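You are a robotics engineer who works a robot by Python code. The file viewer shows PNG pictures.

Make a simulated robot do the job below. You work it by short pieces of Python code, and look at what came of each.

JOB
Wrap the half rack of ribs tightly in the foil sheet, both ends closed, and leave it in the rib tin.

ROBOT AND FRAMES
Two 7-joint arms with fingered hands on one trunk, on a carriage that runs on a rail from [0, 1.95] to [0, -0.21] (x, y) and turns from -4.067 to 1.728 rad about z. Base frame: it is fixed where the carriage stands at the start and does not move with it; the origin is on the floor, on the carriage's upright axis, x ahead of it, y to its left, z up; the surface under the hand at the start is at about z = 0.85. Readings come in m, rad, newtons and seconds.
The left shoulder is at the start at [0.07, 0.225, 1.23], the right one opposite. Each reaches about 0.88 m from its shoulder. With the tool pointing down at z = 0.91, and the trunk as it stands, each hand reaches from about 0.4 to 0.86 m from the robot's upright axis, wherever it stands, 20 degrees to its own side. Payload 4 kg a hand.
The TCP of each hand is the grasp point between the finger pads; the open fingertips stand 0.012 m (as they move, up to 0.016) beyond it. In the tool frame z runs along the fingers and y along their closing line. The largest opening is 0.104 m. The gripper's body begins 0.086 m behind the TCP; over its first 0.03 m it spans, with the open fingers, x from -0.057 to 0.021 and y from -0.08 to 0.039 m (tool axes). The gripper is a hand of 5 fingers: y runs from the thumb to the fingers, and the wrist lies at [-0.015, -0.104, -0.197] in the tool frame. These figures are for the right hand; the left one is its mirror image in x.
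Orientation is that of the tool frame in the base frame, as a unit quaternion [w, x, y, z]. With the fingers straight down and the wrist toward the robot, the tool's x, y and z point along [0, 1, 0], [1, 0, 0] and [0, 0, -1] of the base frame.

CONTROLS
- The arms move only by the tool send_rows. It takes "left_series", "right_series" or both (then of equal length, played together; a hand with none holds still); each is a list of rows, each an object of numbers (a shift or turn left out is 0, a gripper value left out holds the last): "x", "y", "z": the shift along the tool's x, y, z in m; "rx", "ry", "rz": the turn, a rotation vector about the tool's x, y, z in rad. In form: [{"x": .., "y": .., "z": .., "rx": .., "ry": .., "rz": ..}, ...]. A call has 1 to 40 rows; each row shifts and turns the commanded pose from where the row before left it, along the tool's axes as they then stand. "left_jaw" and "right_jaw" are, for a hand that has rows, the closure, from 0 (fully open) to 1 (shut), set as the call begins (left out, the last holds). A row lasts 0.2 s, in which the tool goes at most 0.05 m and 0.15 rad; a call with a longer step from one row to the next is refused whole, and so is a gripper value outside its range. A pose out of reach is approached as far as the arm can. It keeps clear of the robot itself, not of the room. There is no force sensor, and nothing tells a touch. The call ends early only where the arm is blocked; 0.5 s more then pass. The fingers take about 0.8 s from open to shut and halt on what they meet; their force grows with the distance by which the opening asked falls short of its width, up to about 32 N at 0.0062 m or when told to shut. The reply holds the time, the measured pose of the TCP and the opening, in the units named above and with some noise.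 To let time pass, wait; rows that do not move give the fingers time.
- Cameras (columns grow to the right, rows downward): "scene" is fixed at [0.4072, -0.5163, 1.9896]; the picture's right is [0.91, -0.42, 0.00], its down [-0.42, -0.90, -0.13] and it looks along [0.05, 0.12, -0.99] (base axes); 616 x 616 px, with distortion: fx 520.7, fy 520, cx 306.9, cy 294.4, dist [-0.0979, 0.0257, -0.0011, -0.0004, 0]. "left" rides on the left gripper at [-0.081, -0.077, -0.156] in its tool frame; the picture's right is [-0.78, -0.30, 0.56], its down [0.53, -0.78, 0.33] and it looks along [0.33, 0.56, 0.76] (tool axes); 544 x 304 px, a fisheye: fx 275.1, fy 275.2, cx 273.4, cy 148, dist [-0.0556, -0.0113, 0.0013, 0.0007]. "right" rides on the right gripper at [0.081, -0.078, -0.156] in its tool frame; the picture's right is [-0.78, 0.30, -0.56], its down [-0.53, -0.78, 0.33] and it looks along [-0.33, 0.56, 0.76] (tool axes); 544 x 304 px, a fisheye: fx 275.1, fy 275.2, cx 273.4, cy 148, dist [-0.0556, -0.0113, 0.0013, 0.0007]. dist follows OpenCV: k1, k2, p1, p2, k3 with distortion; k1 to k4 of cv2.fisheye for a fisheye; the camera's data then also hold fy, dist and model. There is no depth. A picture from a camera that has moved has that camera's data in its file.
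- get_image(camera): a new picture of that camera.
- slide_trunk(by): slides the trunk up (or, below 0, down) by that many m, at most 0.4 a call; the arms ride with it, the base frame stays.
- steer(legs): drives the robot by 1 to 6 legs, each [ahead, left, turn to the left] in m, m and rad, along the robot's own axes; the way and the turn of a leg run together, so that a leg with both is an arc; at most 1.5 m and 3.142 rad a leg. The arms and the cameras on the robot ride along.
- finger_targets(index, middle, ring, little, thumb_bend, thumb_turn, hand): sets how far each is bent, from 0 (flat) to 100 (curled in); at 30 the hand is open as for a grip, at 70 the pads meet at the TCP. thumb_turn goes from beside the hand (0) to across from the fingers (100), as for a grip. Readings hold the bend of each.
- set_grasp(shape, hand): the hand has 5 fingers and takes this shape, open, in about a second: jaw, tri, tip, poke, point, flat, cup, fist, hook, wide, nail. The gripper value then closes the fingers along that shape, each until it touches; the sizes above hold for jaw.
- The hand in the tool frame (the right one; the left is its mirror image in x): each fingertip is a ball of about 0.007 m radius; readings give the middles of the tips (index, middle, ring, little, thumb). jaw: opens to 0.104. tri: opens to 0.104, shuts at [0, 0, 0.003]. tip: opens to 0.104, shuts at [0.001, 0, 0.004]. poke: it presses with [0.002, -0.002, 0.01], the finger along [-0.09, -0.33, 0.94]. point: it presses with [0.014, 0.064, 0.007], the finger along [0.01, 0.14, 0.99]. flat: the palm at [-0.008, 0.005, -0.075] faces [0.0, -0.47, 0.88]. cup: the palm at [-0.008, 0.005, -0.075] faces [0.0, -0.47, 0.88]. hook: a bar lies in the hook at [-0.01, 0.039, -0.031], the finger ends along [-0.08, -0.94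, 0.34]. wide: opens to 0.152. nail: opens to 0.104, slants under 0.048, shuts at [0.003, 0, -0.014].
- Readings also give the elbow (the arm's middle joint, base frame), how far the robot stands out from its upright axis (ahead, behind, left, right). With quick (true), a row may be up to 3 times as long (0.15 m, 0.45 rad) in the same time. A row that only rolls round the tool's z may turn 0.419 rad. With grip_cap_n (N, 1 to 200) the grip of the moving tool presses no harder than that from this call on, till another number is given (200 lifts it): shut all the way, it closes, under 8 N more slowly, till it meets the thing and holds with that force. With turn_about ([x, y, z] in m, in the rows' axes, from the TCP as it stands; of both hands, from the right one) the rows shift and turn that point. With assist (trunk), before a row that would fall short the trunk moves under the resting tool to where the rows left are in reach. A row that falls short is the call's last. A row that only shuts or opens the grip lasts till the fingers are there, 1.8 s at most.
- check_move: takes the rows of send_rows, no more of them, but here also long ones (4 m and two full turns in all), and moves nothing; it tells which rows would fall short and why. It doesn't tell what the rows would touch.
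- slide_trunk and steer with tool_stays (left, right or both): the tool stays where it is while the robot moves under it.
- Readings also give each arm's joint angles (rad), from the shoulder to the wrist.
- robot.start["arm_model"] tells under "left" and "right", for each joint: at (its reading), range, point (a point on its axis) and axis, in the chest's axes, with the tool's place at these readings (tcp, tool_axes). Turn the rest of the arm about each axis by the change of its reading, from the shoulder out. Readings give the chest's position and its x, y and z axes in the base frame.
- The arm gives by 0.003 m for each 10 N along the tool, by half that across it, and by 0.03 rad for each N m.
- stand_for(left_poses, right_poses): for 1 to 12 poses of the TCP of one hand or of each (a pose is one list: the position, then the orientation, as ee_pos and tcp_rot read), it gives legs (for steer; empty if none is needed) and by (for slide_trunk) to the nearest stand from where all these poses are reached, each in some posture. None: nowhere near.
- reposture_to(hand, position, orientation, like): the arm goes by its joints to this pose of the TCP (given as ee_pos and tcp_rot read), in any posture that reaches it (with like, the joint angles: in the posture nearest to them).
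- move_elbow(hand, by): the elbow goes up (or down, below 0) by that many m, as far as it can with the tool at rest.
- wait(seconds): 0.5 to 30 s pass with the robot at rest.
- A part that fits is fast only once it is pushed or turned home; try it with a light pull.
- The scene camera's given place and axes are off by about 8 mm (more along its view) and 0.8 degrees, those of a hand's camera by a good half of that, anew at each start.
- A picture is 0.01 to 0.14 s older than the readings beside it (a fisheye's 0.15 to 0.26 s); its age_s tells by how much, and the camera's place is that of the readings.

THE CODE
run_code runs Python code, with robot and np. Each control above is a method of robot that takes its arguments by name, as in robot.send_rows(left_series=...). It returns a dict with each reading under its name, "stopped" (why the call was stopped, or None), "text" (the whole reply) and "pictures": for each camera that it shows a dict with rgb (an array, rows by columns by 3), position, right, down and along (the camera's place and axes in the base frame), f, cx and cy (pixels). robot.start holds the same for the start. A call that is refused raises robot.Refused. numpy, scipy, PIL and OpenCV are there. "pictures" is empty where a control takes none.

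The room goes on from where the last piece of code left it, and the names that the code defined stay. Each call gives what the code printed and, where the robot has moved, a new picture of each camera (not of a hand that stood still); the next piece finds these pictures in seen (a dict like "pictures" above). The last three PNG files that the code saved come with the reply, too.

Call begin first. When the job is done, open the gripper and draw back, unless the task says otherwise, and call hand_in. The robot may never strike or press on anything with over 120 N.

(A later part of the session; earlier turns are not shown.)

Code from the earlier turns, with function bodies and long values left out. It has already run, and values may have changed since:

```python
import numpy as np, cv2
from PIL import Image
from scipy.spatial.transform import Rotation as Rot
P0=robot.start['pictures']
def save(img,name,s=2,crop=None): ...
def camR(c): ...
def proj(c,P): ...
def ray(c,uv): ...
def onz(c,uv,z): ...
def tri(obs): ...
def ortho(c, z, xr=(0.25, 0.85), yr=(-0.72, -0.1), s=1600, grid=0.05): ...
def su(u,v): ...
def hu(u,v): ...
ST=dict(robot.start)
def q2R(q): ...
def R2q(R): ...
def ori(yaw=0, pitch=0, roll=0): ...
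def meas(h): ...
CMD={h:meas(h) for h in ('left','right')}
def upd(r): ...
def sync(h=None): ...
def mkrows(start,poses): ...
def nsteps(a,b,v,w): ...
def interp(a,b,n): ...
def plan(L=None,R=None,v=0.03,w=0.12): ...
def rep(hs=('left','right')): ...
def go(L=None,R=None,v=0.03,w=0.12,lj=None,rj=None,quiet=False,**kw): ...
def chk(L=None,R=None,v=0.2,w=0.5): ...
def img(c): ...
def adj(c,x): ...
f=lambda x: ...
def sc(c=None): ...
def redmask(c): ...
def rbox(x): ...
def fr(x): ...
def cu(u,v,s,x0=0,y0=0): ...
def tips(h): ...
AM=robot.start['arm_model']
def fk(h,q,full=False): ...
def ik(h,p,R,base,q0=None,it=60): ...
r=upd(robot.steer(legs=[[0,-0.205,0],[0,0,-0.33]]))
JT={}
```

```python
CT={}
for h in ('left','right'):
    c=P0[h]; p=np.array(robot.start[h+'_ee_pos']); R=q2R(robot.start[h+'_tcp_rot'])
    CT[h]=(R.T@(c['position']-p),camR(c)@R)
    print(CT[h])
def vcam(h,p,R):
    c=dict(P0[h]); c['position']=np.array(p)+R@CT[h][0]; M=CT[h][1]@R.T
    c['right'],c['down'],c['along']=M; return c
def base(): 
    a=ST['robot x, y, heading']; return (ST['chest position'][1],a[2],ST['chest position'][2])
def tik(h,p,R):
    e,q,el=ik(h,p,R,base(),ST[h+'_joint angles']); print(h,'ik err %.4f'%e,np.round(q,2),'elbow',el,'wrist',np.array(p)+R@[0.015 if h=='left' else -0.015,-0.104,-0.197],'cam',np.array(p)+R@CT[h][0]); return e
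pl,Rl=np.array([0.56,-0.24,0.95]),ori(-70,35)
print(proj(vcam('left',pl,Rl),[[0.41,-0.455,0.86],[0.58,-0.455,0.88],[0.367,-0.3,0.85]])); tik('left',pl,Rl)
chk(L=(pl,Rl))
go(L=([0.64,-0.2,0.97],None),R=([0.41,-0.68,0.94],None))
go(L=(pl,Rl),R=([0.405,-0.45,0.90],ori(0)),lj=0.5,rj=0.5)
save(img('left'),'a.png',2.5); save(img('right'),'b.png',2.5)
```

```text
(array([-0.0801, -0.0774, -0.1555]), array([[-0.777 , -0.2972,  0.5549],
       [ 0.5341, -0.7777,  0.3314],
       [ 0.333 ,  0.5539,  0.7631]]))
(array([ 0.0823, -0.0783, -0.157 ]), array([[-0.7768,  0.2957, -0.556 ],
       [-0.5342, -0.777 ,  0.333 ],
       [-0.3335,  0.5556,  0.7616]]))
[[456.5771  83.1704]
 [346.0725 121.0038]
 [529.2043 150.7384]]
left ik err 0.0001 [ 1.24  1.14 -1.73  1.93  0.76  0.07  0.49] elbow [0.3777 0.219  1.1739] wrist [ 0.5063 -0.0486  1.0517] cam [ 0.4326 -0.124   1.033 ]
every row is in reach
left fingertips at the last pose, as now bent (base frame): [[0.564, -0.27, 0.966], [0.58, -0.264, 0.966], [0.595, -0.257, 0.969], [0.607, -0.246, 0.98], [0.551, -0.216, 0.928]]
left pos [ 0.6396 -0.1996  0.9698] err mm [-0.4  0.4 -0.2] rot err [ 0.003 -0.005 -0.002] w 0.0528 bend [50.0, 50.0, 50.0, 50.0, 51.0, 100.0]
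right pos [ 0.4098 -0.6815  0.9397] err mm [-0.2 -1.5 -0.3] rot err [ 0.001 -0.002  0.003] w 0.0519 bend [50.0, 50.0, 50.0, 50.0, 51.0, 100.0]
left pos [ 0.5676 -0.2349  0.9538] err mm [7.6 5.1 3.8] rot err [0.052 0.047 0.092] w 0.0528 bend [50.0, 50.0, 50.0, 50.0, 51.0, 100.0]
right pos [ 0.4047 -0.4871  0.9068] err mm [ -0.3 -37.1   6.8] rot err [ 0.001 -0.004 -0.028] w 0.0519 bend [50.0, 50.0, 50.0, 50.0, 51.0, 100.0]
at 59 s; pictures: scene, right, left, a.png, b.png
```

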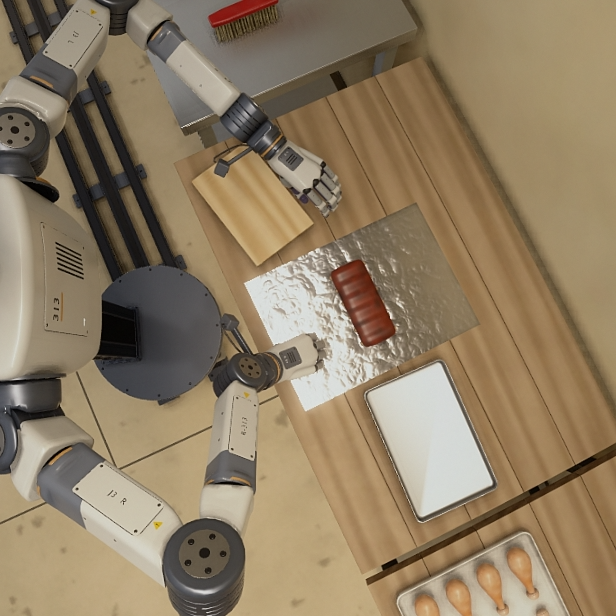

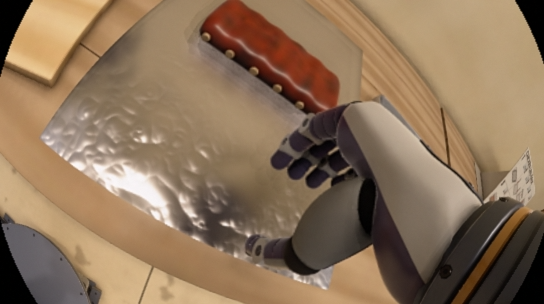

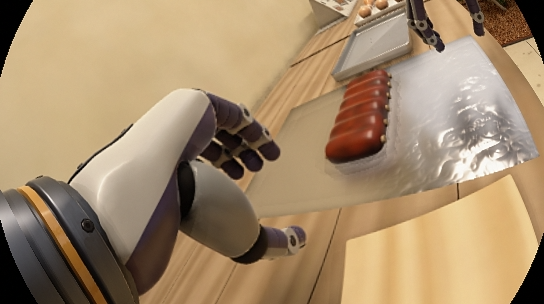

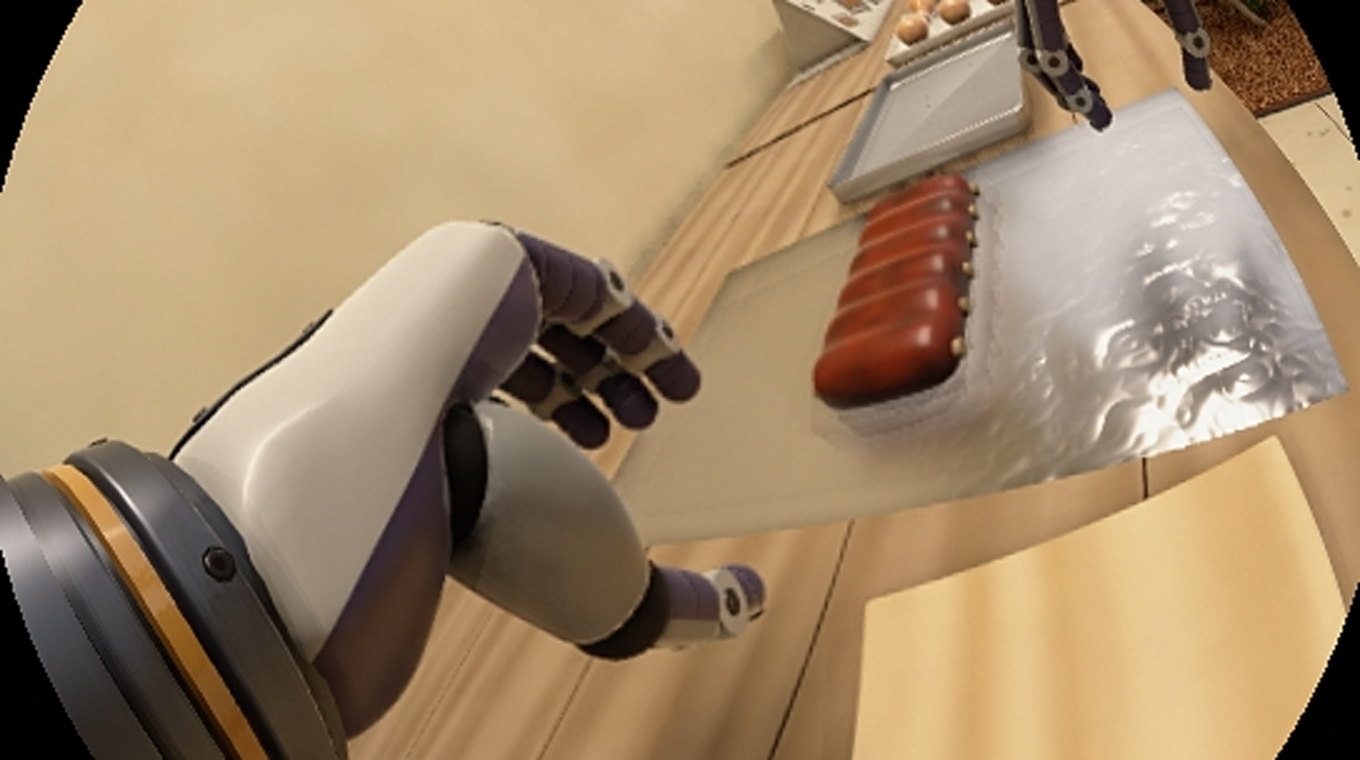

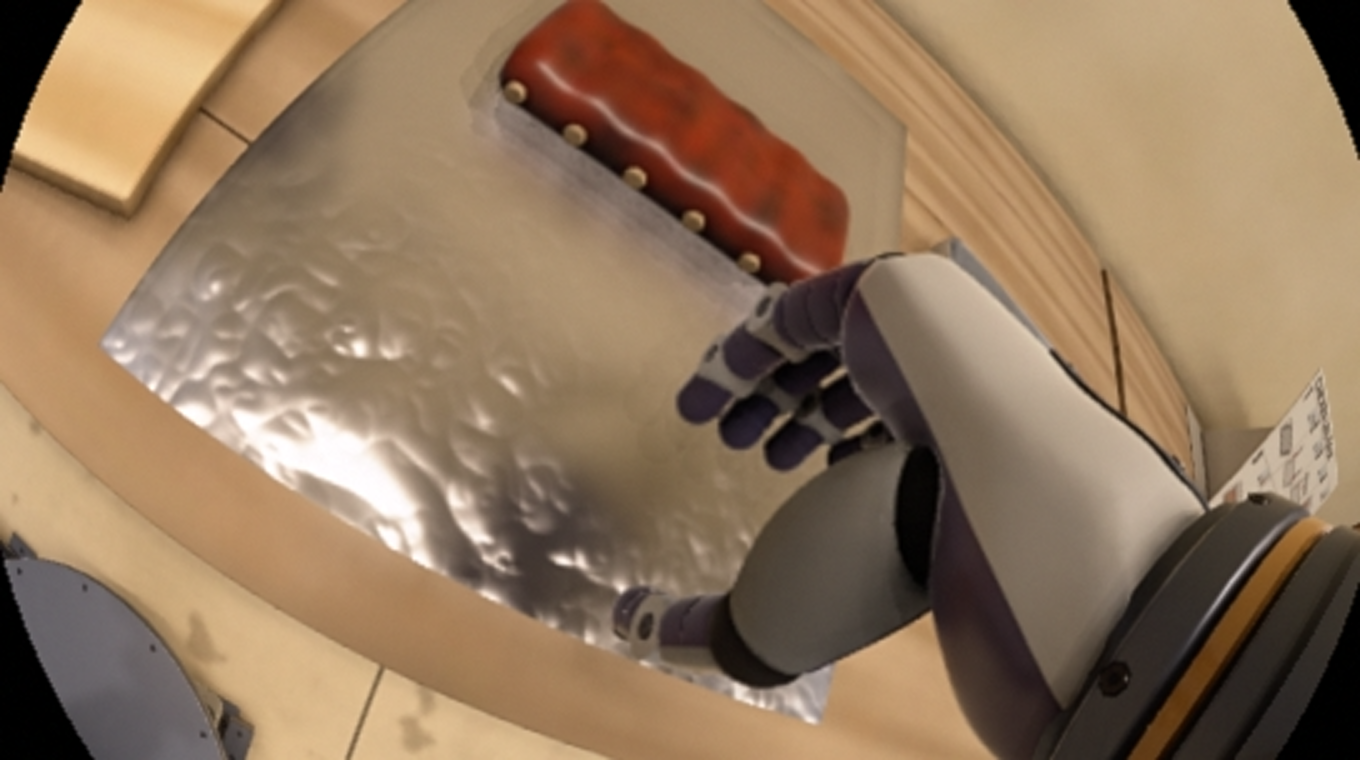

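```python
print(ST['text'])
for h in ('left','right'): print(ST[h+'_joint angles'],ST[h+'_elbow'])
sync()
r=go(L=(None,None),R=(None,None)); print(r['text'][:300])
chk(R=([0.405,-0.45,0.90],ori(0)))
chk(R=([0.405,-0.45,0.86],ori(10)))
```

```text
taken
[1.079, 1.152, -1.494, 1.967, 0.874, -0.122, 0.401] [0.3711, 0.2263, 1.1573]
[-1.161, 2.56, 0.613, 2.197, 0.496, -0.771, 1.888] [0.1922, -0.7025, 1.331]
left pos [ 0.5675 -0.2347  0.9538] err mm [-0.1  0.2  0. ] rot err [-0.001  0.002  0.001] w 0.0528 bend [50.0, 50.0, 50.0, 50.0, 51.0, 100.0]
right pos [ 0.4048 -0.4868  0.9067] err mm [ 0.1  0.3 -0.1] rot err [0.001 0.001 0.003] w 0.0519 bend [50.0, 50.0, 50.0, 50.0, 51.0, 100.0]
t: 59.6
left_ee_pos: [0.5675, -0.2347, 0.9538]
left_tcp_rot: [0.265, 0.939, 0.215, 0.047]
left_grip_width: 0.0528
left_shape: jaw
left_bend: [50.0, 50.0, 50.0, 50.0, 51.0, 100.0]
left_fingertips: [[-0.0063, 0.032, 0.0046], [0.0107, 0.0333, 0.0028], [0.0271, 0.0341, 0.0], [0.0412, 0.0348, -0.0118], [
right hand would fall short: row 1 (row 1: joint 1, 2 at its end (1 is at the shoulder); short by 0.037 m and 0.017 rad; another posture of the arm reaches the last pose; with assist the robot looks for a place from which the rows are in reach)
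right fingertips at the last pose, as now bent (base frame): [[0.439, -0.443, 0.896], [0.439, -0.46, 0.896], [0.439, -0.477, 0.9], [0.442, -0.491, 0.912], [0.372, -0.449, 0.897]]
right hand would fall short: row 1 (row 1: joint 1, 2 at its end (1 is at the shoulder); short by 0.059 m and 0.209 rad; another posture of the arm reaches the last pose; with assist the robot looks for a place from which the rows are in reach)
right fingertips at the last pose, as now bent (base frame): [[0.437, -0.437, 0.856], [0.44, -0.454, 0.856], [0.443, -0.47, 0.86], [0.449, -0.484, 0.872], [0.372, -0.455, 0.857]]
at 60 s; pictures: scene
```

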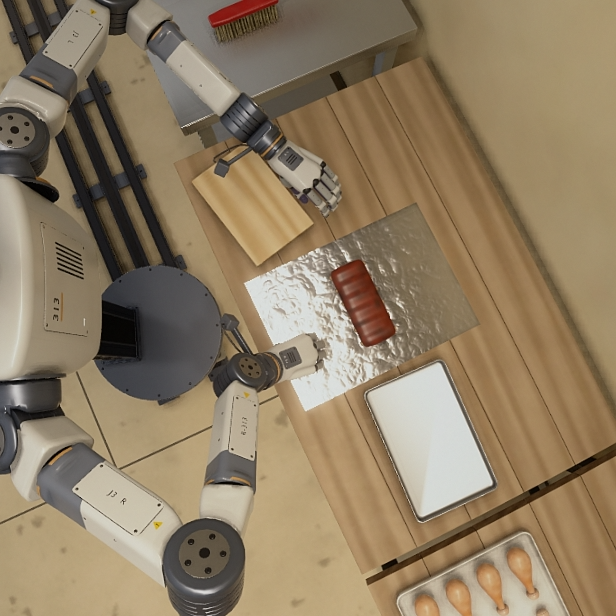

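```python
def go(L=None,R=None,v=0.03,w=0.12,lj=None,rj=None,quiet=False,**kw):
    out=plan(L,R,v,w); n=len(next(iter(out.values())))
    for s in range(0,n,40):
        a={}
        for h in out: a[h+'_series']=mkrows(CMD[h],out[h][s:s+40])
        if s==0:
            if lj is not None: a['left_jaw']=float(lj)
            if rj is not None: a['right_jaw']=float(rj)
        r=upd(robot.send_rows(**a,**kw))
        for h in out: CMD[h]=out[h][s:s+40][-1]
        if r['stopped'] or 'short' in r['text'] or not r['text'].startswith('t:'):
            print('\n'.join(l for l in r['text'].split('\n') if not l.startswith(('left_','right_','chest','trunk','robot x','stands'))))
            rep(out.keys()); sync(); raise RuntimeError('stopped/short')
    if not quiet: rep(out.keys())
    return r
def repost(h,p,R,like):
    r=upd(robot.reposture_to(hand=h,position=[float(x) for x in p],orientation=R2q(R),like=[float(x) for x in like]))
    CMD[h]=(np.array(p,float),R); rep([h]); print(ST[h+'_joint angles'],ST[h+'_elbow']); return r
go(R=([0.45,-0.56,1.05],ori(-5)))
e,q,el=ik('right',[0.48,-0.52,1.03],ori(0),base(),[1.0,0.7,-0.8,2.1,1.0,-1.2,0.5]); print(e,q,el)
repost('right',[0.48,-0.52,1.03],ori(0),q)
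chk(R=([0.405,-0.45,0.86],ori(0)))
```

```text
right pos [ 0.4495 -0.558   1.0497] err mm [-0.5  2.  -0.3] rot err [0.003 0.003 0.001] w 0.0519 bend [50.0, 50.0, 50.0, 50.0, 51.0, 100.0]
2.1507922640532107e-06 [ 1.0331  0.7263 -0.9024  1.9917  0.8821 -1.4838  0.6753] [ 0.1455 -0.7215  1.1045]
right pos [ 0.4799 -0.5198  1.0307] err mm [-0.1  0.2  0.7] rot err [ 0.001 -0.001  0.001] w 0.0519 bend [50.0, 50.0, 50.0, 50.0, 51.0, 100.0]
[1.023, 0.714, -0.88, 1.988, 0.88, -1.497, 0.663] [0.1453, -0.7208, 1.0977]
every row is in reach
right fingertips at the last pose, as now bent (base frame): [[0.438, -0.444, 0.856], [0.438, -0.461, 0.856], [0.438, -0.478, 0.86], [0.441, -0.492, 0.872], [0.371, -0.45, 0.857]]
at 66 s; pictures: scene, right
```

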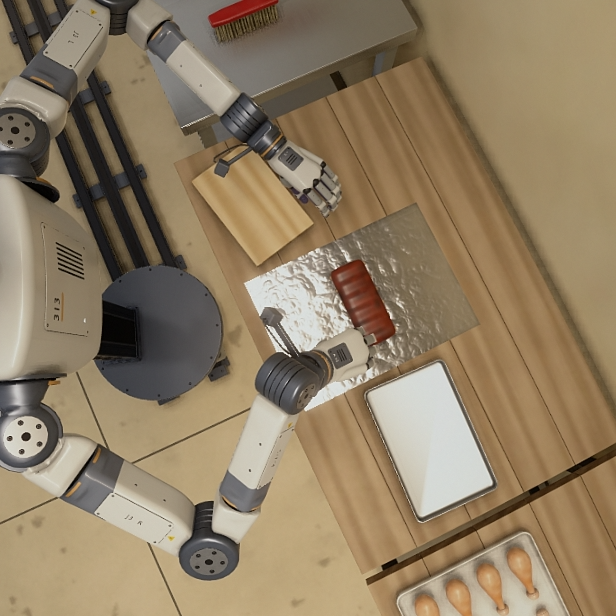

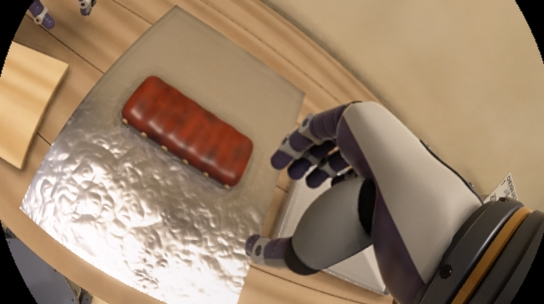

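```python
pl,Rl=np.array([0.51,-0.30,0.95]),ori(-88,40)
print(proj(vcam('left',pl,Rl),[[0.41,-0.455,0.86],[0.58,-0.455,0.88],[0.367,-0.3,0.85]])); tik('left',pl,Rl)
go(R=([0.405,-0.45,0.90],ori(0)))
go(L=(pl,Rl))
go(R=([0.405,-0.45,0.872],ori(0)),v=0.01)
c=img('right'); print(onz(c,[[150,200]],0.852))
save(ortho(c,0.852,(0.3,0.65),(-0.65,-0.25),2000),'a.png',1)
for z in (0.868,0.866,0.8645,0.863,0.8615):
    go(R=([0.405,-0.45,z],ori(0)))
save(img('left'),'b.png',2.5); save(img('right'),'c.png',2.5)
```

```text
[[400.5257 138.1287]
 [283.9644 193.0206]
 [489.4326 191.7969]]
left ik err 0.0001 [ 1.6   0.9  -2.24  1.84  0.88  0.44  0.43] elbow [0.4339 0.1528 1.2221] wrist [ 0.5178 -0.0933  1.0341] cam [ 0.4244 -0.1436  1.0194]
right pos [ 0.4044 -0.4505  0.8997] err mm [-0.6 -0.5 -0.3] rot err [ 0.003 -0.003  0.   ] w 0.0519 bend [50.0, 50.0, 50.0, 50.0, 51.0, 100.0]
left pos [ 0.5107 -0.3004  0.9487] err mm [ 0.7 -0.4 -1.3] rot err [-0.004  0.006  0.005] w 0.0528 bend [50.0, 50.0, 50.0, 50.0, 51.0, 100.0]
right pos [ 0.4028 -0.4498  0.872 ] err mm [-2.2  0.2  0. ] rot err [ 0.004 -0.001  0.001] w 0.0519 bend [50.0, 50.0, 50.0, 50.0, 51.0, 100.0]
[[ 0.3646 -0.378   0.852 ]]
right pos [ 0.4032 -0.4494  0.8673] err mm [-1.8  0.6 -0.7] rot err [ 0.001 -0.001  0.001] w 0.0519 bend [50.0, 50.0, 50.0, 50.0, 51.0, 100.0]
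right pos [ 0.405  -0.4493  0.8665] err mm [0.  0.7 0.5] rot err [ 0.001 -0.001  0.001] w 0.0519 bend [50.0, 50.0, 50.0, 50.0, 51.0, 100.0]
right pos [ 0.405  -0.4507  0.8648] err mm [ 0.  -0.7  0.3] rot err [ 0.001 -0.001  0.   ] w 0.0519 bend [50.0, 50.0, 50.0, 50.0, 51.0, 100.0]
right pos [ 0.4048 -0.45    0.8621] err mm [-0.2  0.  -0.9] rot err [ 0.003 -0.003  0.001] w 0.0519 bend [50.0, 50.0, 50.0, 50.0, 51.0, 100.0]
right pos [ 0.4044 -0.4513  0.8622] err mm [-0.6 -1.3  0.7] rot err [ 0.001 -0.001  0.   ] w 0.0519 bend [50.0, 50.0, 50.0, 50.0, 51.0, 100.0]
at 72 s; pictures: scene, right, left, a.png, b.png, c.png
```

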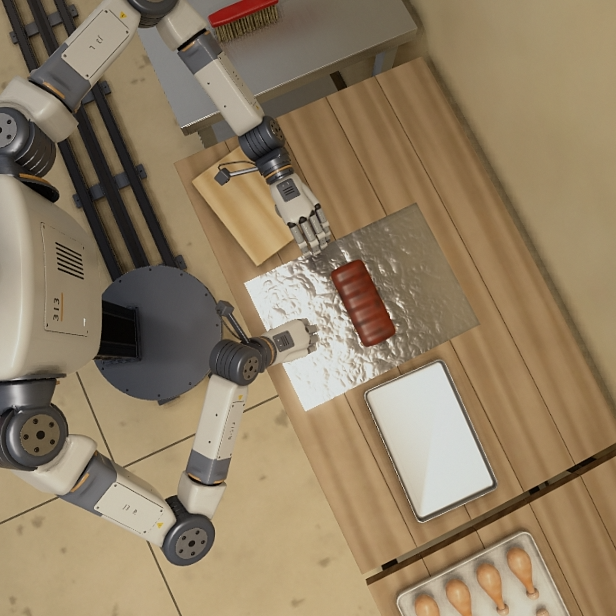

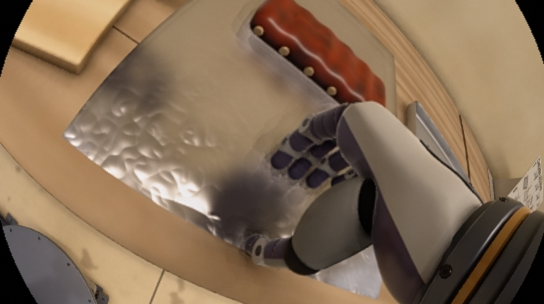

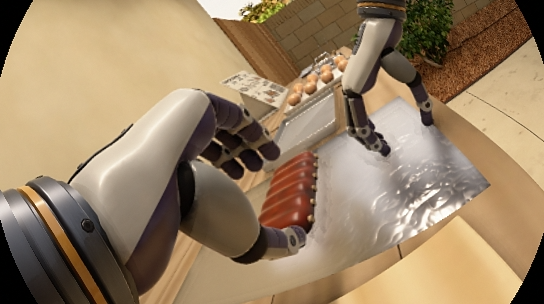

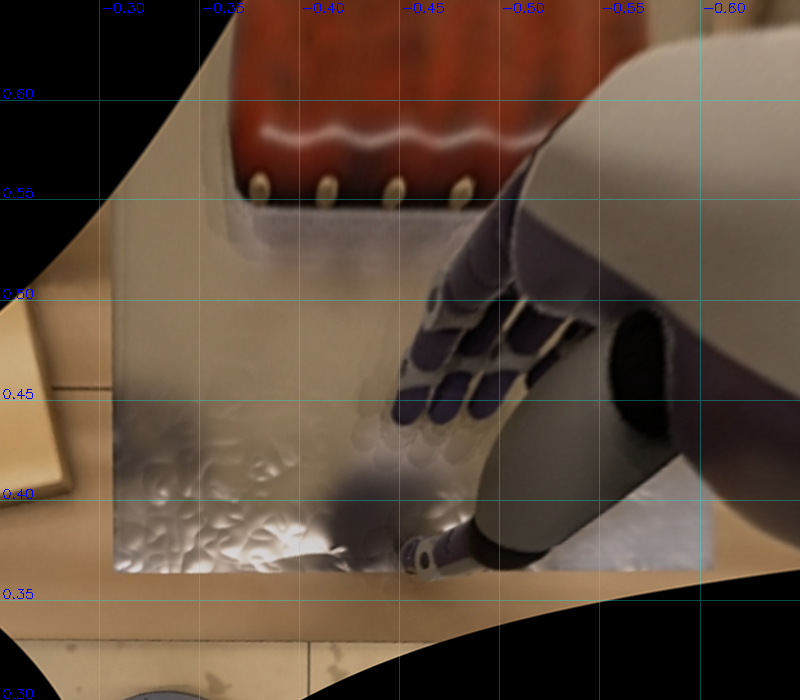

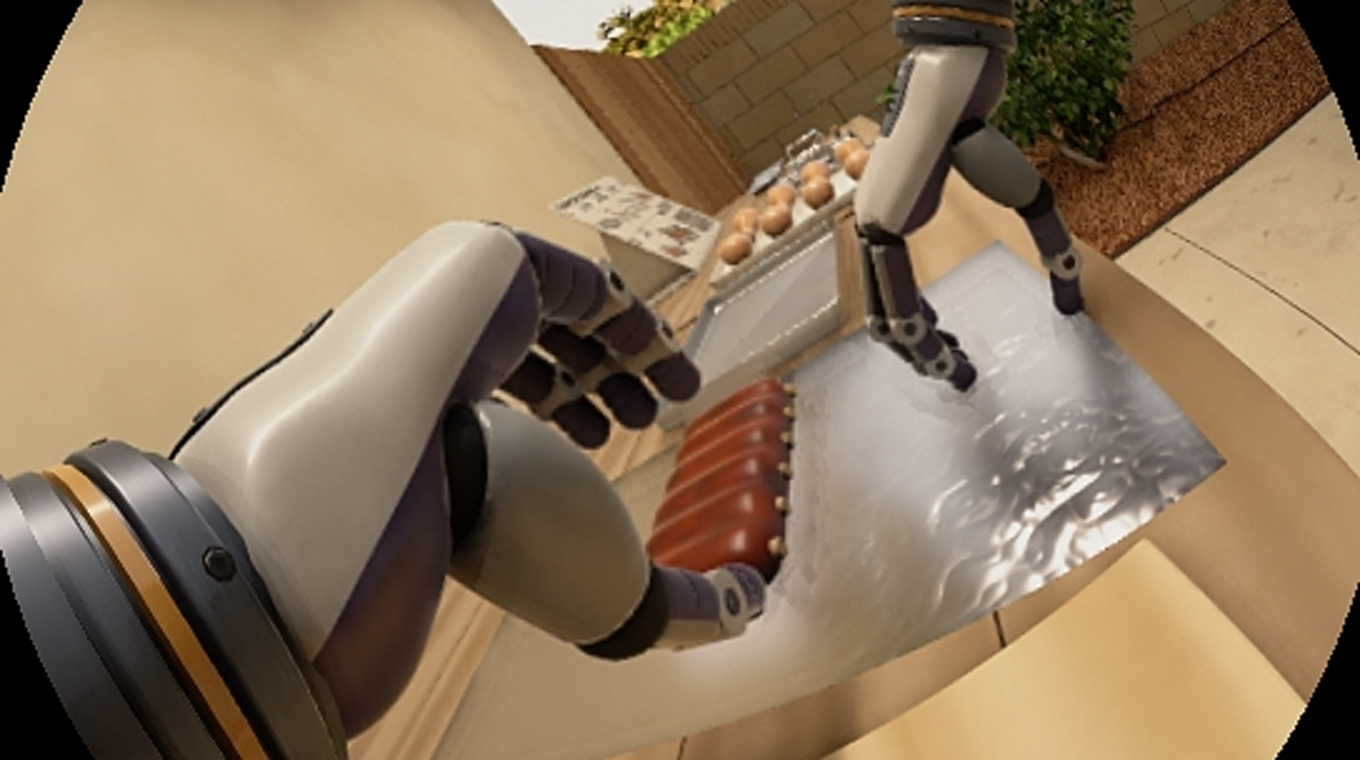

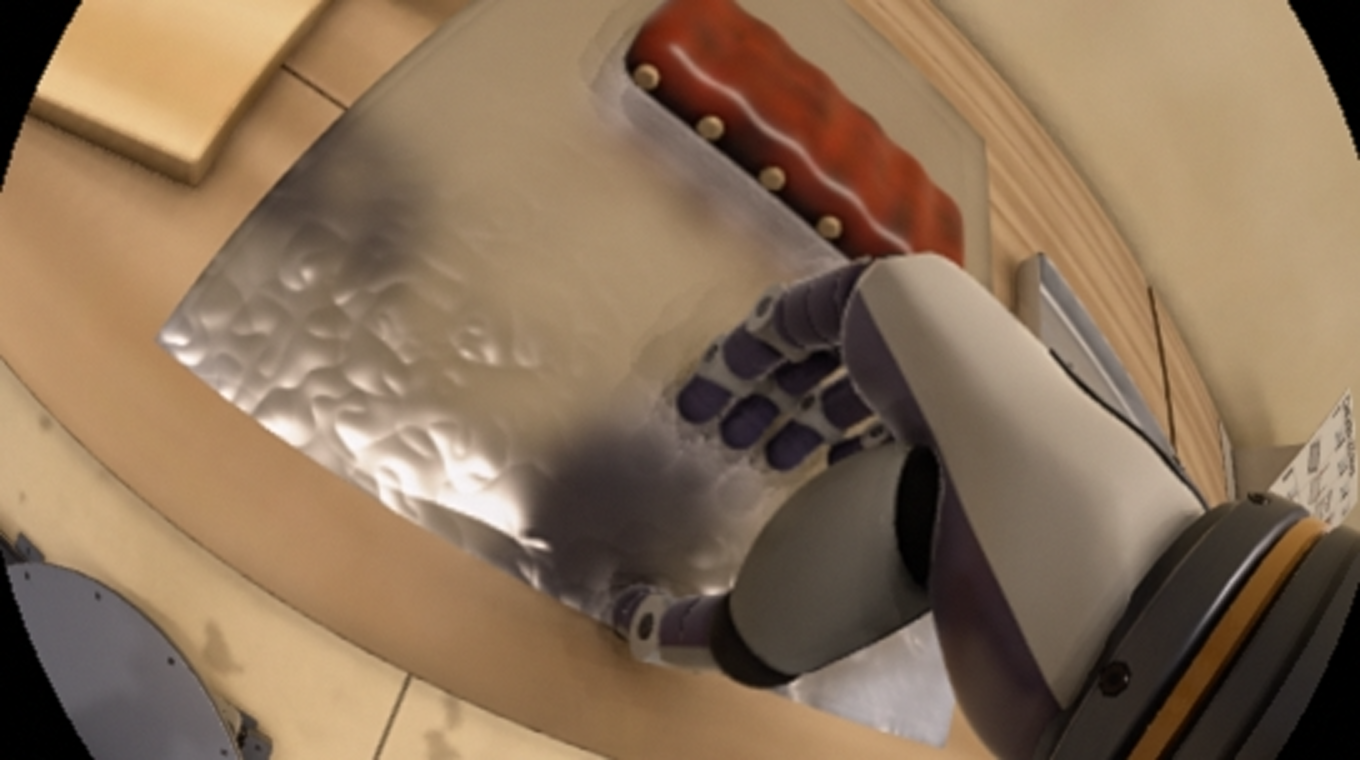

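```python
def view(c,t,half=0.15,W=900,H=600,marks=None):
    t=np.array(t,float); a=t-c['position']; d=np.linalg.norm(a); a/=d
    up=np.array([0,0,1.]) if abs(a[2])<0.93 else np.array([1.,0,0])
    r=np.cross(a,up); r/=np.linalg.norm(r); dn=np.cross(a,r)
    f=W/2/half*d
    u,v=np.meshgrid((np.arange(W)-W/2)/f,(np.arange(H)-H/2)/f)
    uv=proj(c,c['position']+a+u[...,None]*r+v[...,None]*dn).astype(np.float32)
    im=cv2.remap(c['rgb'],uv[...,0],uv[...,1],cv2.INTER_CUBIC)
    vc=dict(position=c['position'],right=r,down=dn,along=a,f=f,fy=f,cx=W/2,cy=H/2,dist=np.zeros(5),model='radial',rgb=im)
    if marks is not None:
        for m in proj(vc,marks): cv2.circle(im,(int(m[0]),int(m[1])),3,(0,255,0),-1)
    return vc
def tile(ims,name,cols=2):
    ims=[i if isinstance(i,np.ndarray) else i['rgb'] for i in ims]
    H=max(i.shape[0] for i in ims);W=max(i.shape[1] for i in ims)
    rows=(len(ims)+cols-1)//cols; o=np.zeros((rows*H,cols*W,3),np.uint8)
    for k,i in enumerate(ims): o[k//cols*H:k//cols*H+i.shape[0],k%cols*W:k%cols*W+i.shape[1]]=i
    Image.fromarray(o).save(name)
go(R=([0.405,-0.45,0.860],ori(0)))
ims=[];im2=[]
for k,j in enumerate((0.55,0.6,0.65,0.7)):
    go(R=([0.405+0.0026*(k+1),-0.45,0.860],ori(0)),rj=j,grip_cap_n=12)
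    ims.append(view(img('left'),[0.42,-0.43,0.86],0.13,700,450))
tile(ims,'a.png'); save(img('right'),'c.png',2.5)
```

```text
right pos [ 0.4046 -0.4513  0.8619] err mm [-0.4 -1.3  1.9] rot err [ 0.003 -0.003  0.001] w 0.052 bend [50.0, 50.0, 50.0, 50.0, 51.0, 100.0]
right pos [ 0.4085 -0.4495  0.8615] err mm [0.9 0.5 1.5] rot err [ 0.001 -0.004  0.   ] w 0.0382 bend [57.0, 55.0, 56.0, 56.0, 59.0, 100.0]
right pos [ 0.4092 -0.4509  0.8611] err mm [-1.  -0.9  1.1] rot err [ 0.003 -0.003  0.001] w 0.0405 bend [55.0, 55.0, 54.0, 54.0, 55.0, 100.0]
right pos [ 0.4128 -0.4492  0.8603] err mm [0.  0.8 0.3] rot err [ 0.    -0.003  0.   ] w 0.0323 bend [63.0, 59.0, 59.0, 60.0, 61.0, 100.0]
right pos [ 0.4154 -0.4492  0.8611] err mm [-0.   0.8  1.1] rot err [ 0.003 -0.003  0.001] w 0.03 bend [59.0, 59.0, 58.0, 58.0, 59.0, 100.0]
at 76 s; pictures: scene, right, a.png, c.png
```

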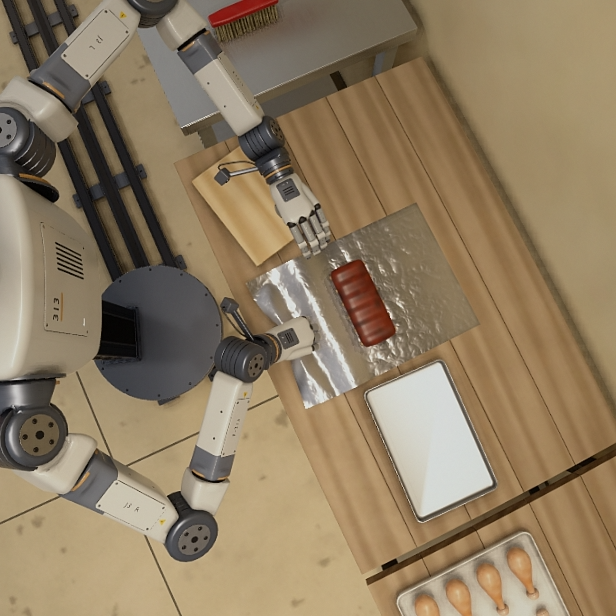

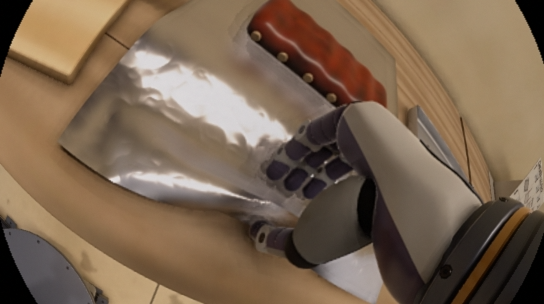

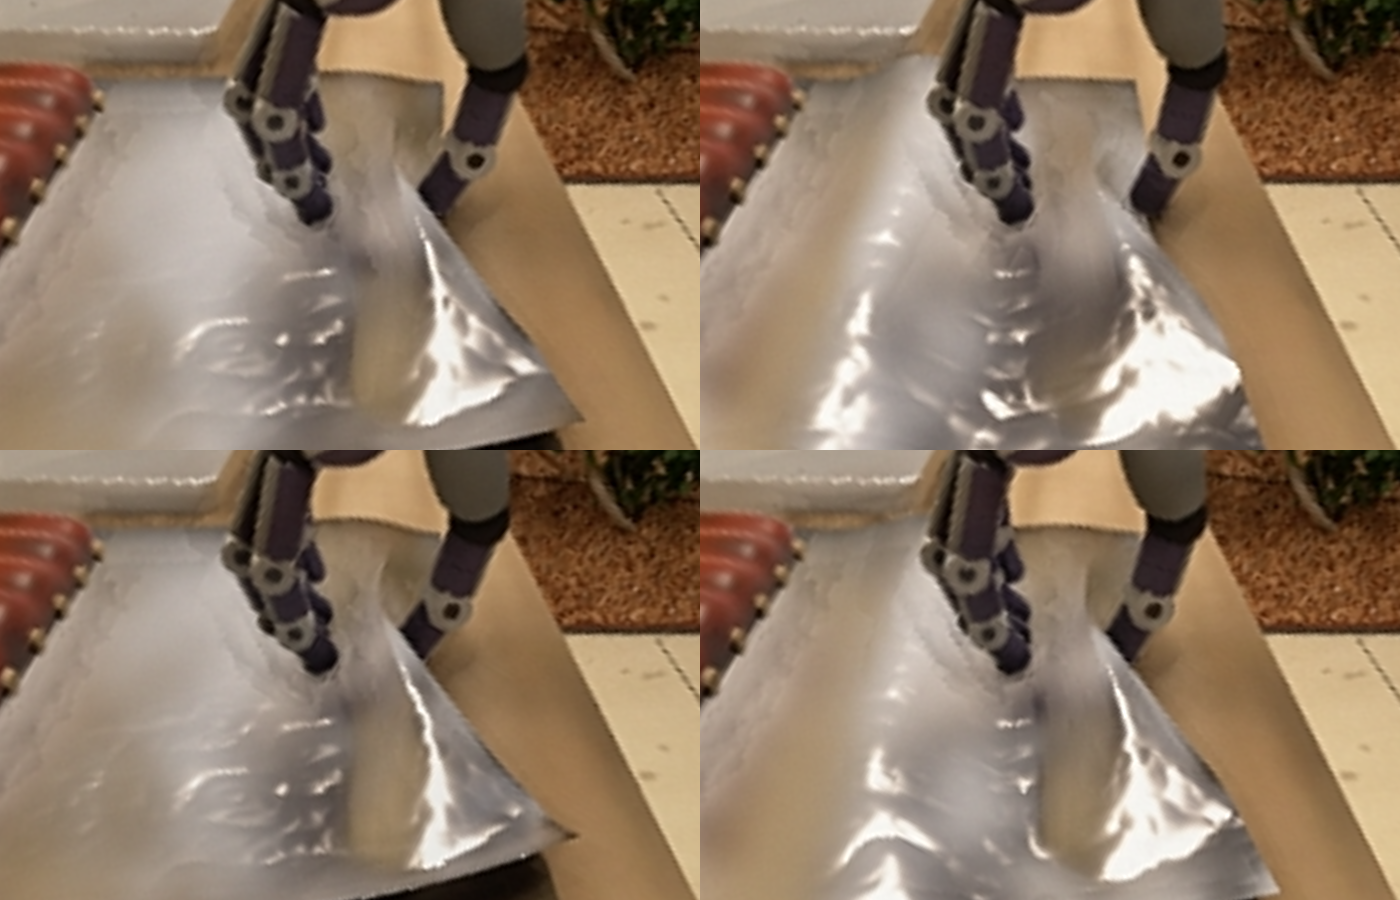

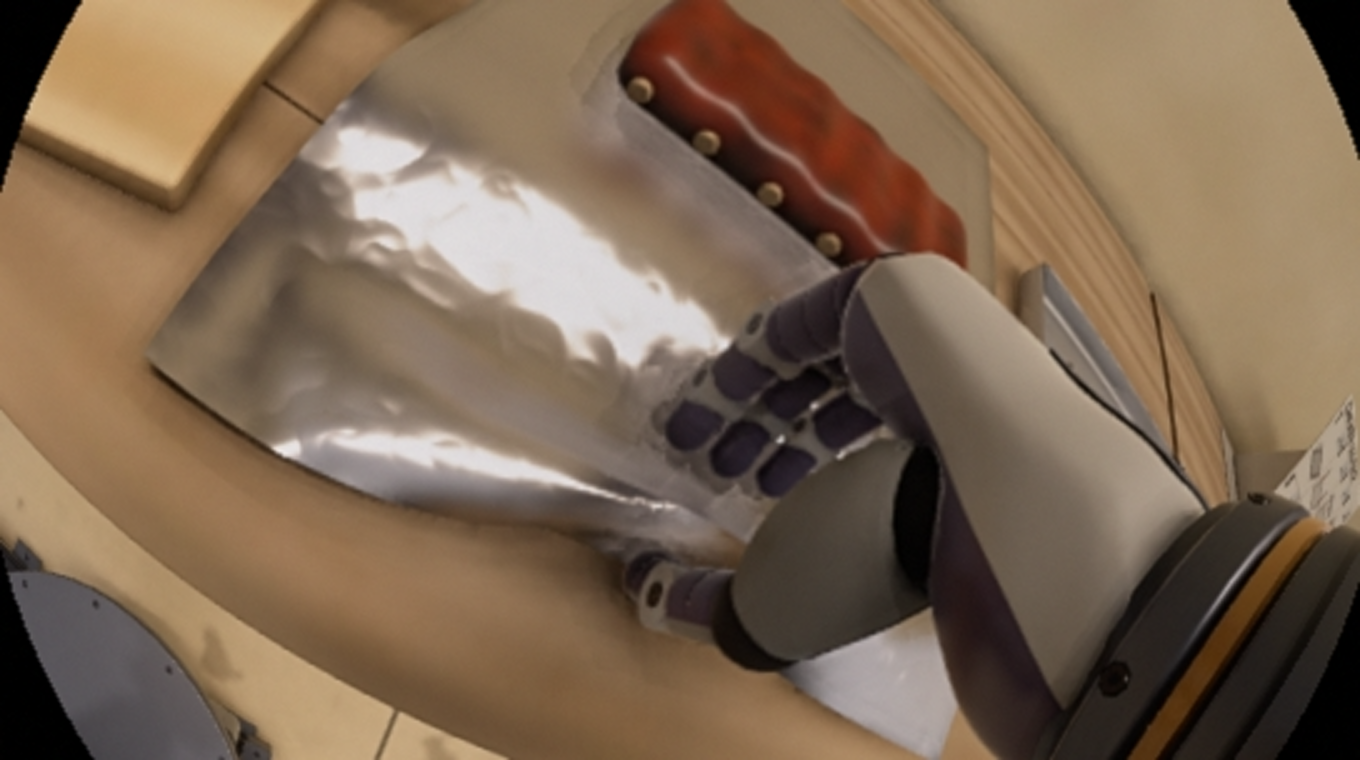

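```python
ims=[]
go(R=[(None,None)]*2,rj=0.85)
go(R=[(None,None)]*6,rj=1.0)
ims.append(view(img('left'),[0.43,-0.43,0.87],0.15,700,450))
go(R=([0.418,-0.45,0.875],ori(0)),v=0.005)
ims.append(view(img('left'),[0.43,-0.43,0.87],0.15,700,450))
go(R=([0.424,-0.45,0.895],ori(0)),v=0.006)
ims.append(view(img('left'),[0.43,-0.43,0.87],0.15,700,450))
ims.append(view(sc(),[0.50,-0.45,0.87],0.3,700,450))
tile(ims,'a.png'); save(img('right'),'c.png',2.5)
```

```text
right pos [ 0.4153 -0.4494  0.8612] err mm [-0.1  0.6  1.2] rot err [ 0.    -0.003  0.   ] w 0.0158 bend [70.0, 67.0, 66.0, 67.0, 79.0, 100.0]
right pos [ 0.4154 -0.4505  0.8613] err mm [-0.  -0.5  1.3] rot err [ 0.001 -0.004  0.001] w 0.0052 bend [70.0, 70.0, 71.0, 71.0, 73.0, 100.0]
right pos [ 0.4182 -0.4499  0.8769] err mm [0.2 0.1 1.9] rot err [ 0.003 -0.003  0.001] w 0.0052 bend [70.0, 70.0, 71.0, 71.0, 69.0, 100.0]
right pos [ 0.4237 -0.4501  0.8942] err mm [-0.3 -0.1 -0.8] rot err [0.003 0.    0.   ] w 0.0051 bend [70.0, 70.0, 71.0, 71.0, 69.0, 100.0]
at 82 s; pictures: scene, right, a.png, c.png
```

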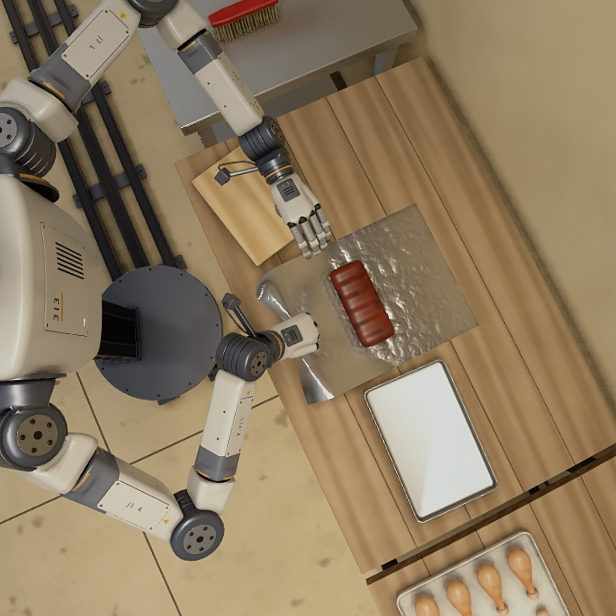

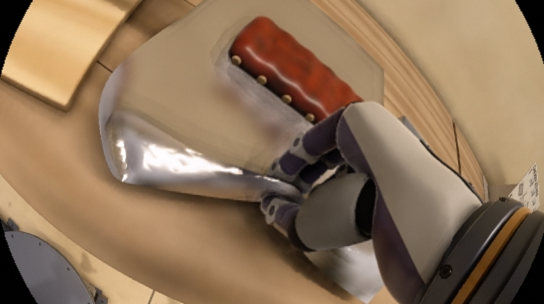

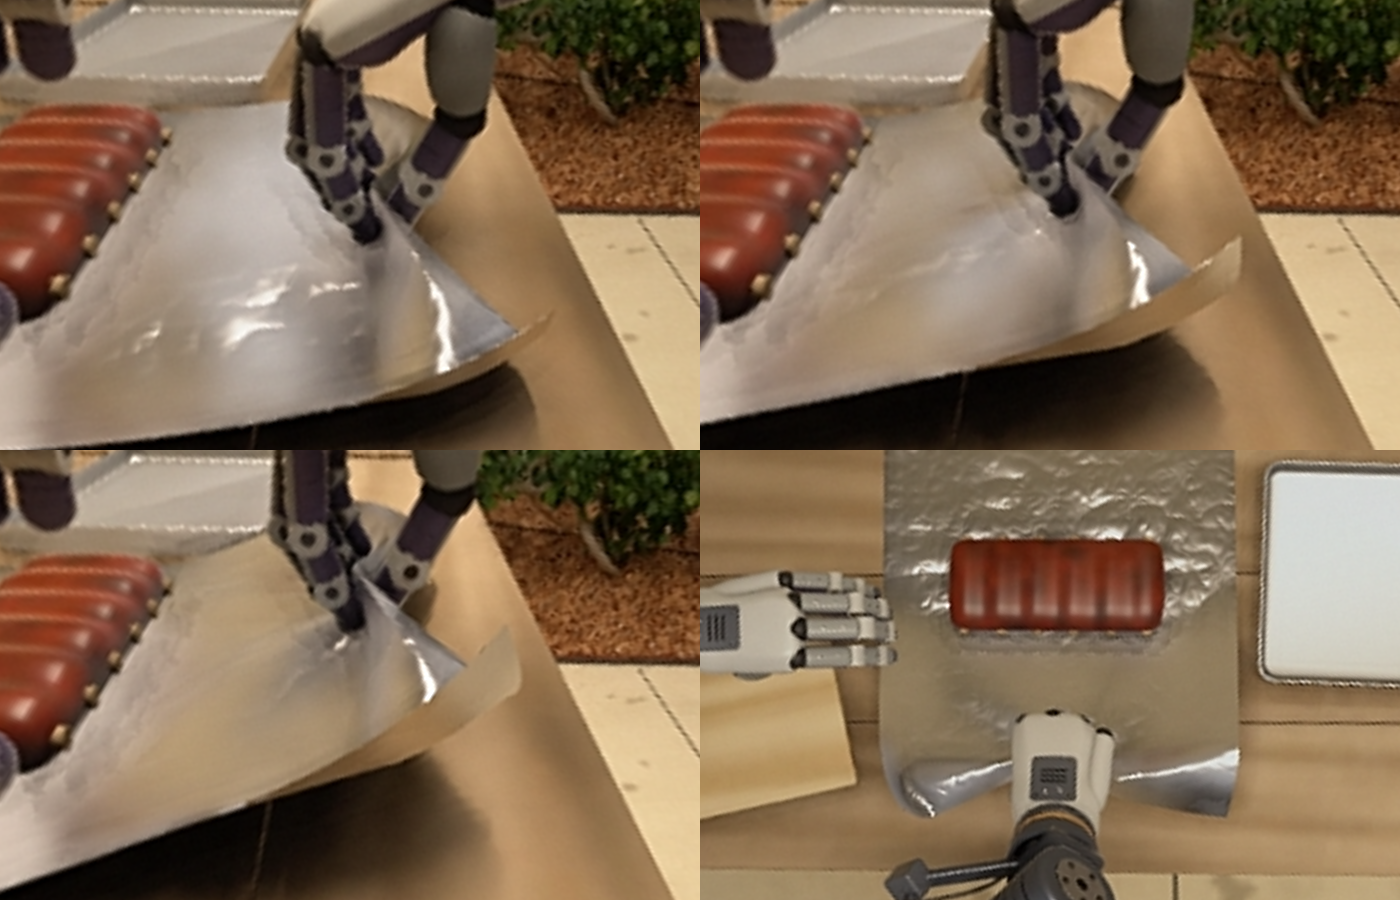

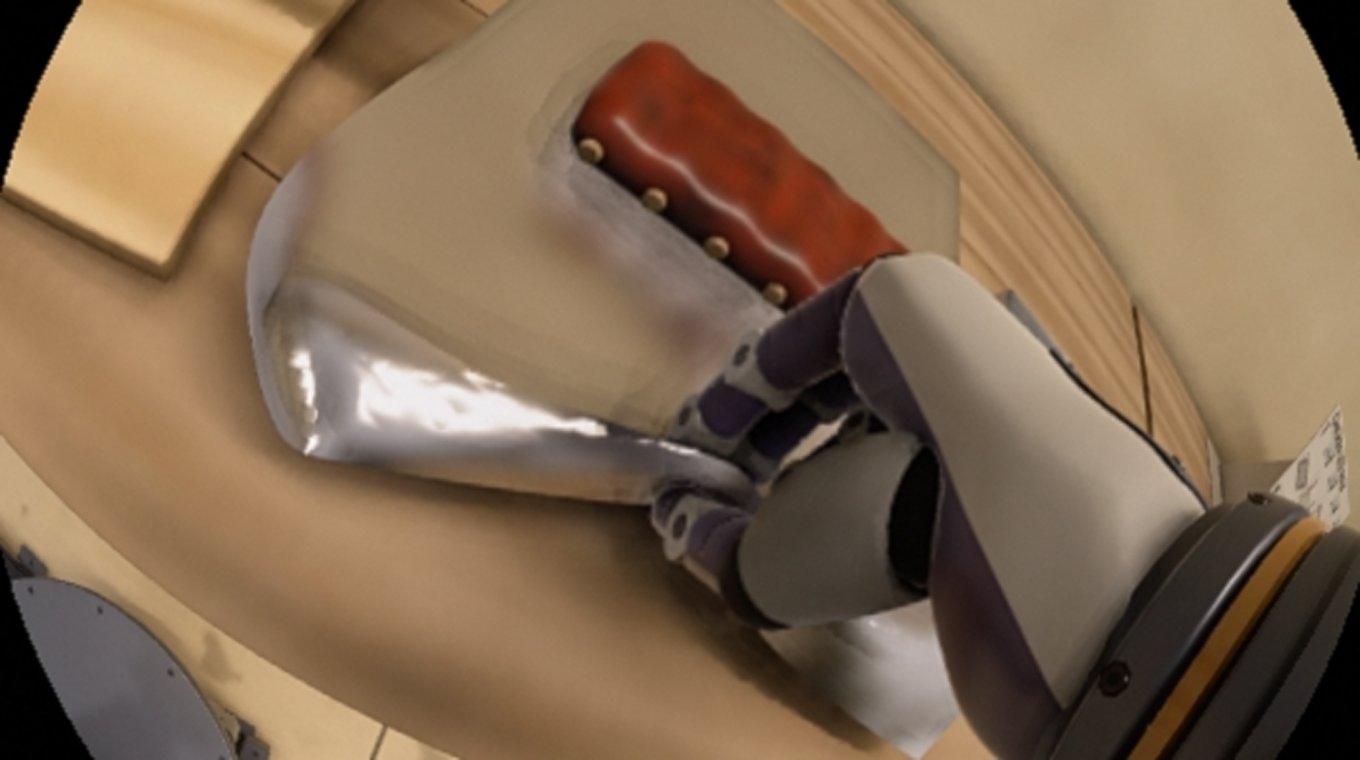

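```python
go(L=([0.55,-0.21,0.95],ori(-85,42)))
piv=np.array([0.537,0.853])
wp=[]
for a in np.radians(np.arange(25,91,8)):
    rr=0.108
    wp.append(([piv[0]-rr*np.cos(a)-0.005,-0.45,piv[1]+rr*np.sin(a)+0.010],ori(0)))
ims=[]
go(R=wp[:4],v=0.01)
ims.append(view(img('left'),[0.5,-0.43,0.9],0.2,700,450))
go(R=wp[4:],v=0.01)
ims.append(view(img('left'),[0.5,-0.43,0.9],0.2,700,450))
ims.append(view(sc(),[0.55,-0.45,0.87],0.3,700,450))
ims.append(view(img('right'),[0.53,-0.40,0.90],0.15,700,450))
tile(ims,'a.png')
```

```text
left pos [ 0.5511 -0.2123  0.9487] err mm [ 1.1 -2.3 -1.3] rot err [-0.004  0.004  0.003] w 0.0528 bend [50.0, 50.0, 50.0, 50.0, 51.0, 100.0]
right pos [ 0.4618 -0.4503  0.9457] err mm [ 0.7 -0.3  1.2] rot err [0.003 0.    0.   ] w 0.0051 bend [70.0, 70.0, 71.0, 71.0, 69.0, 100.0]
right pos [ 0.5304 -0.45    0.9716] err mm [0.3 0.  0.6] rot err [0.003 0.    0.   ] w 0.0048 bend [70.0, 70.0, 71.0, 71.0, 69.0, 100.0]
at 88 s; pictures: scene, right, left, a.png
```

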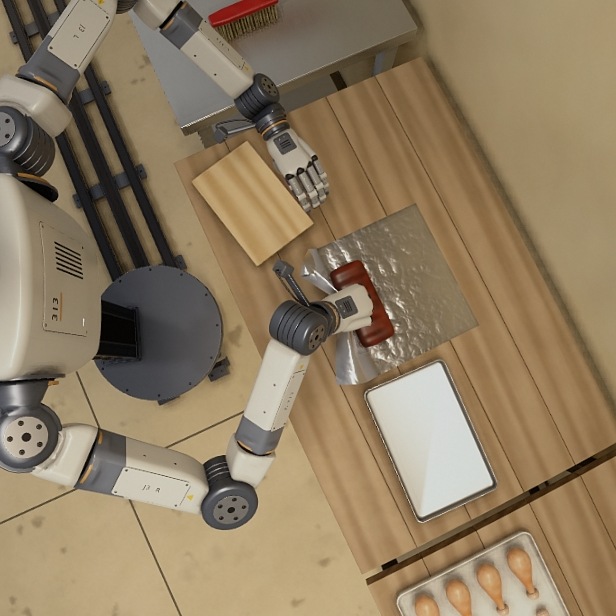

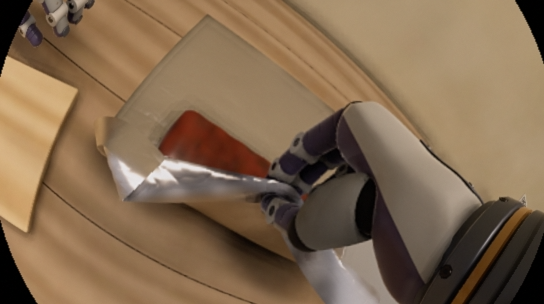

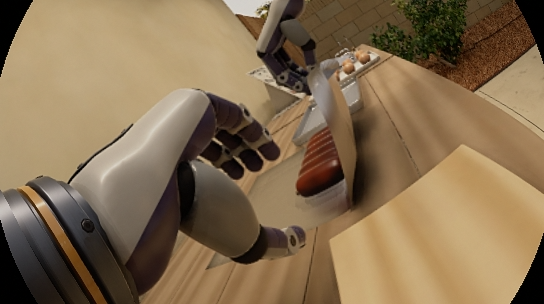

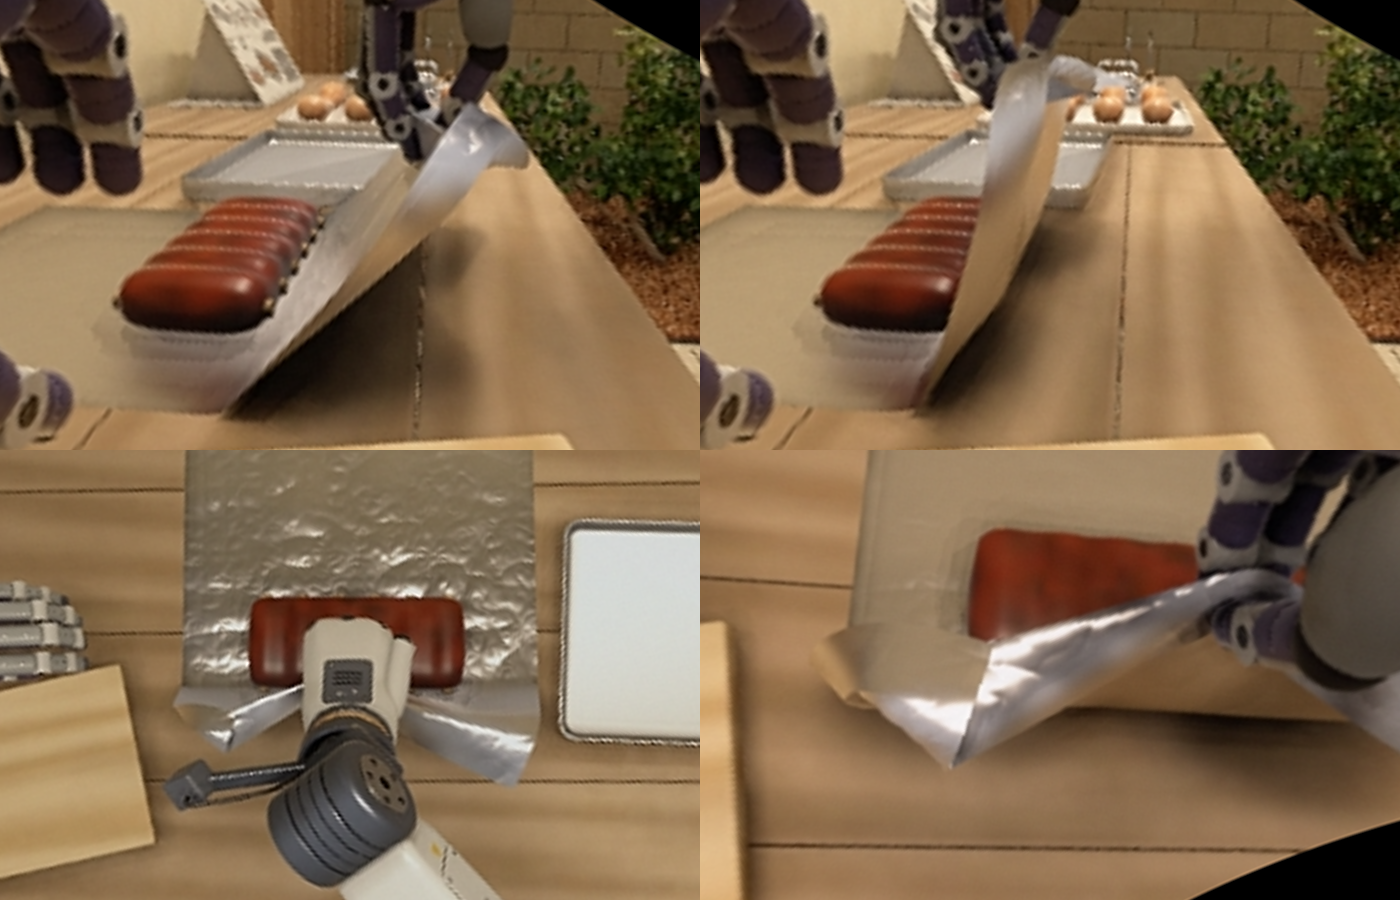

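```python
ims=[]
go(R=[(None,None)]*3,rj=0.55)
ims.append(view(img('left'),[0.5,-0.43,0.9],0.2,700,450))
go(R=([0.53,-0.45,1.04],ori(0)),v=0.015)
go(R=([0.46,-0.62,1.04],ori(10)))
ims.append(view(img('left'),[0.5,-0.43,0.9],0.2,700,450))
ims.append(view(sc(),[0.55,-0.45,0.87],0.3,700,450))
ims.append(view(img('right'),[0.53,-0.45,0.90],0.2,700,450))
tile(ims,'a.png')
```

```text
right pos [ 0.5301 -0.4503  0.9714] err mm [-0.  -0.3  0.4] rot err [0.003 0.    0.   ] w 0.0463 bend [52.0, 52.0, 52.0, 52.0, 52.0, 100.0]
right pos [ 0.5301 -0.4511  1.0401] err mm [ 0.1 -1.1  0.1] rot err [0.003 0.    0.   ] w 0.0463 bend [52.0, 52.0, 52.0, 52.0, 52.0, 100.0]
right pos [ 0.4608 -0.6214  1.0419] err mm [ 0.8 -1.4  1.9] rot err [ 0.    -0.003 -0.006] w 0.0463 bend [52.0, 52.0, 52.0, 52.0, 52.0, 100.0]
at 93 s; pictures: scene, right, a.png
```

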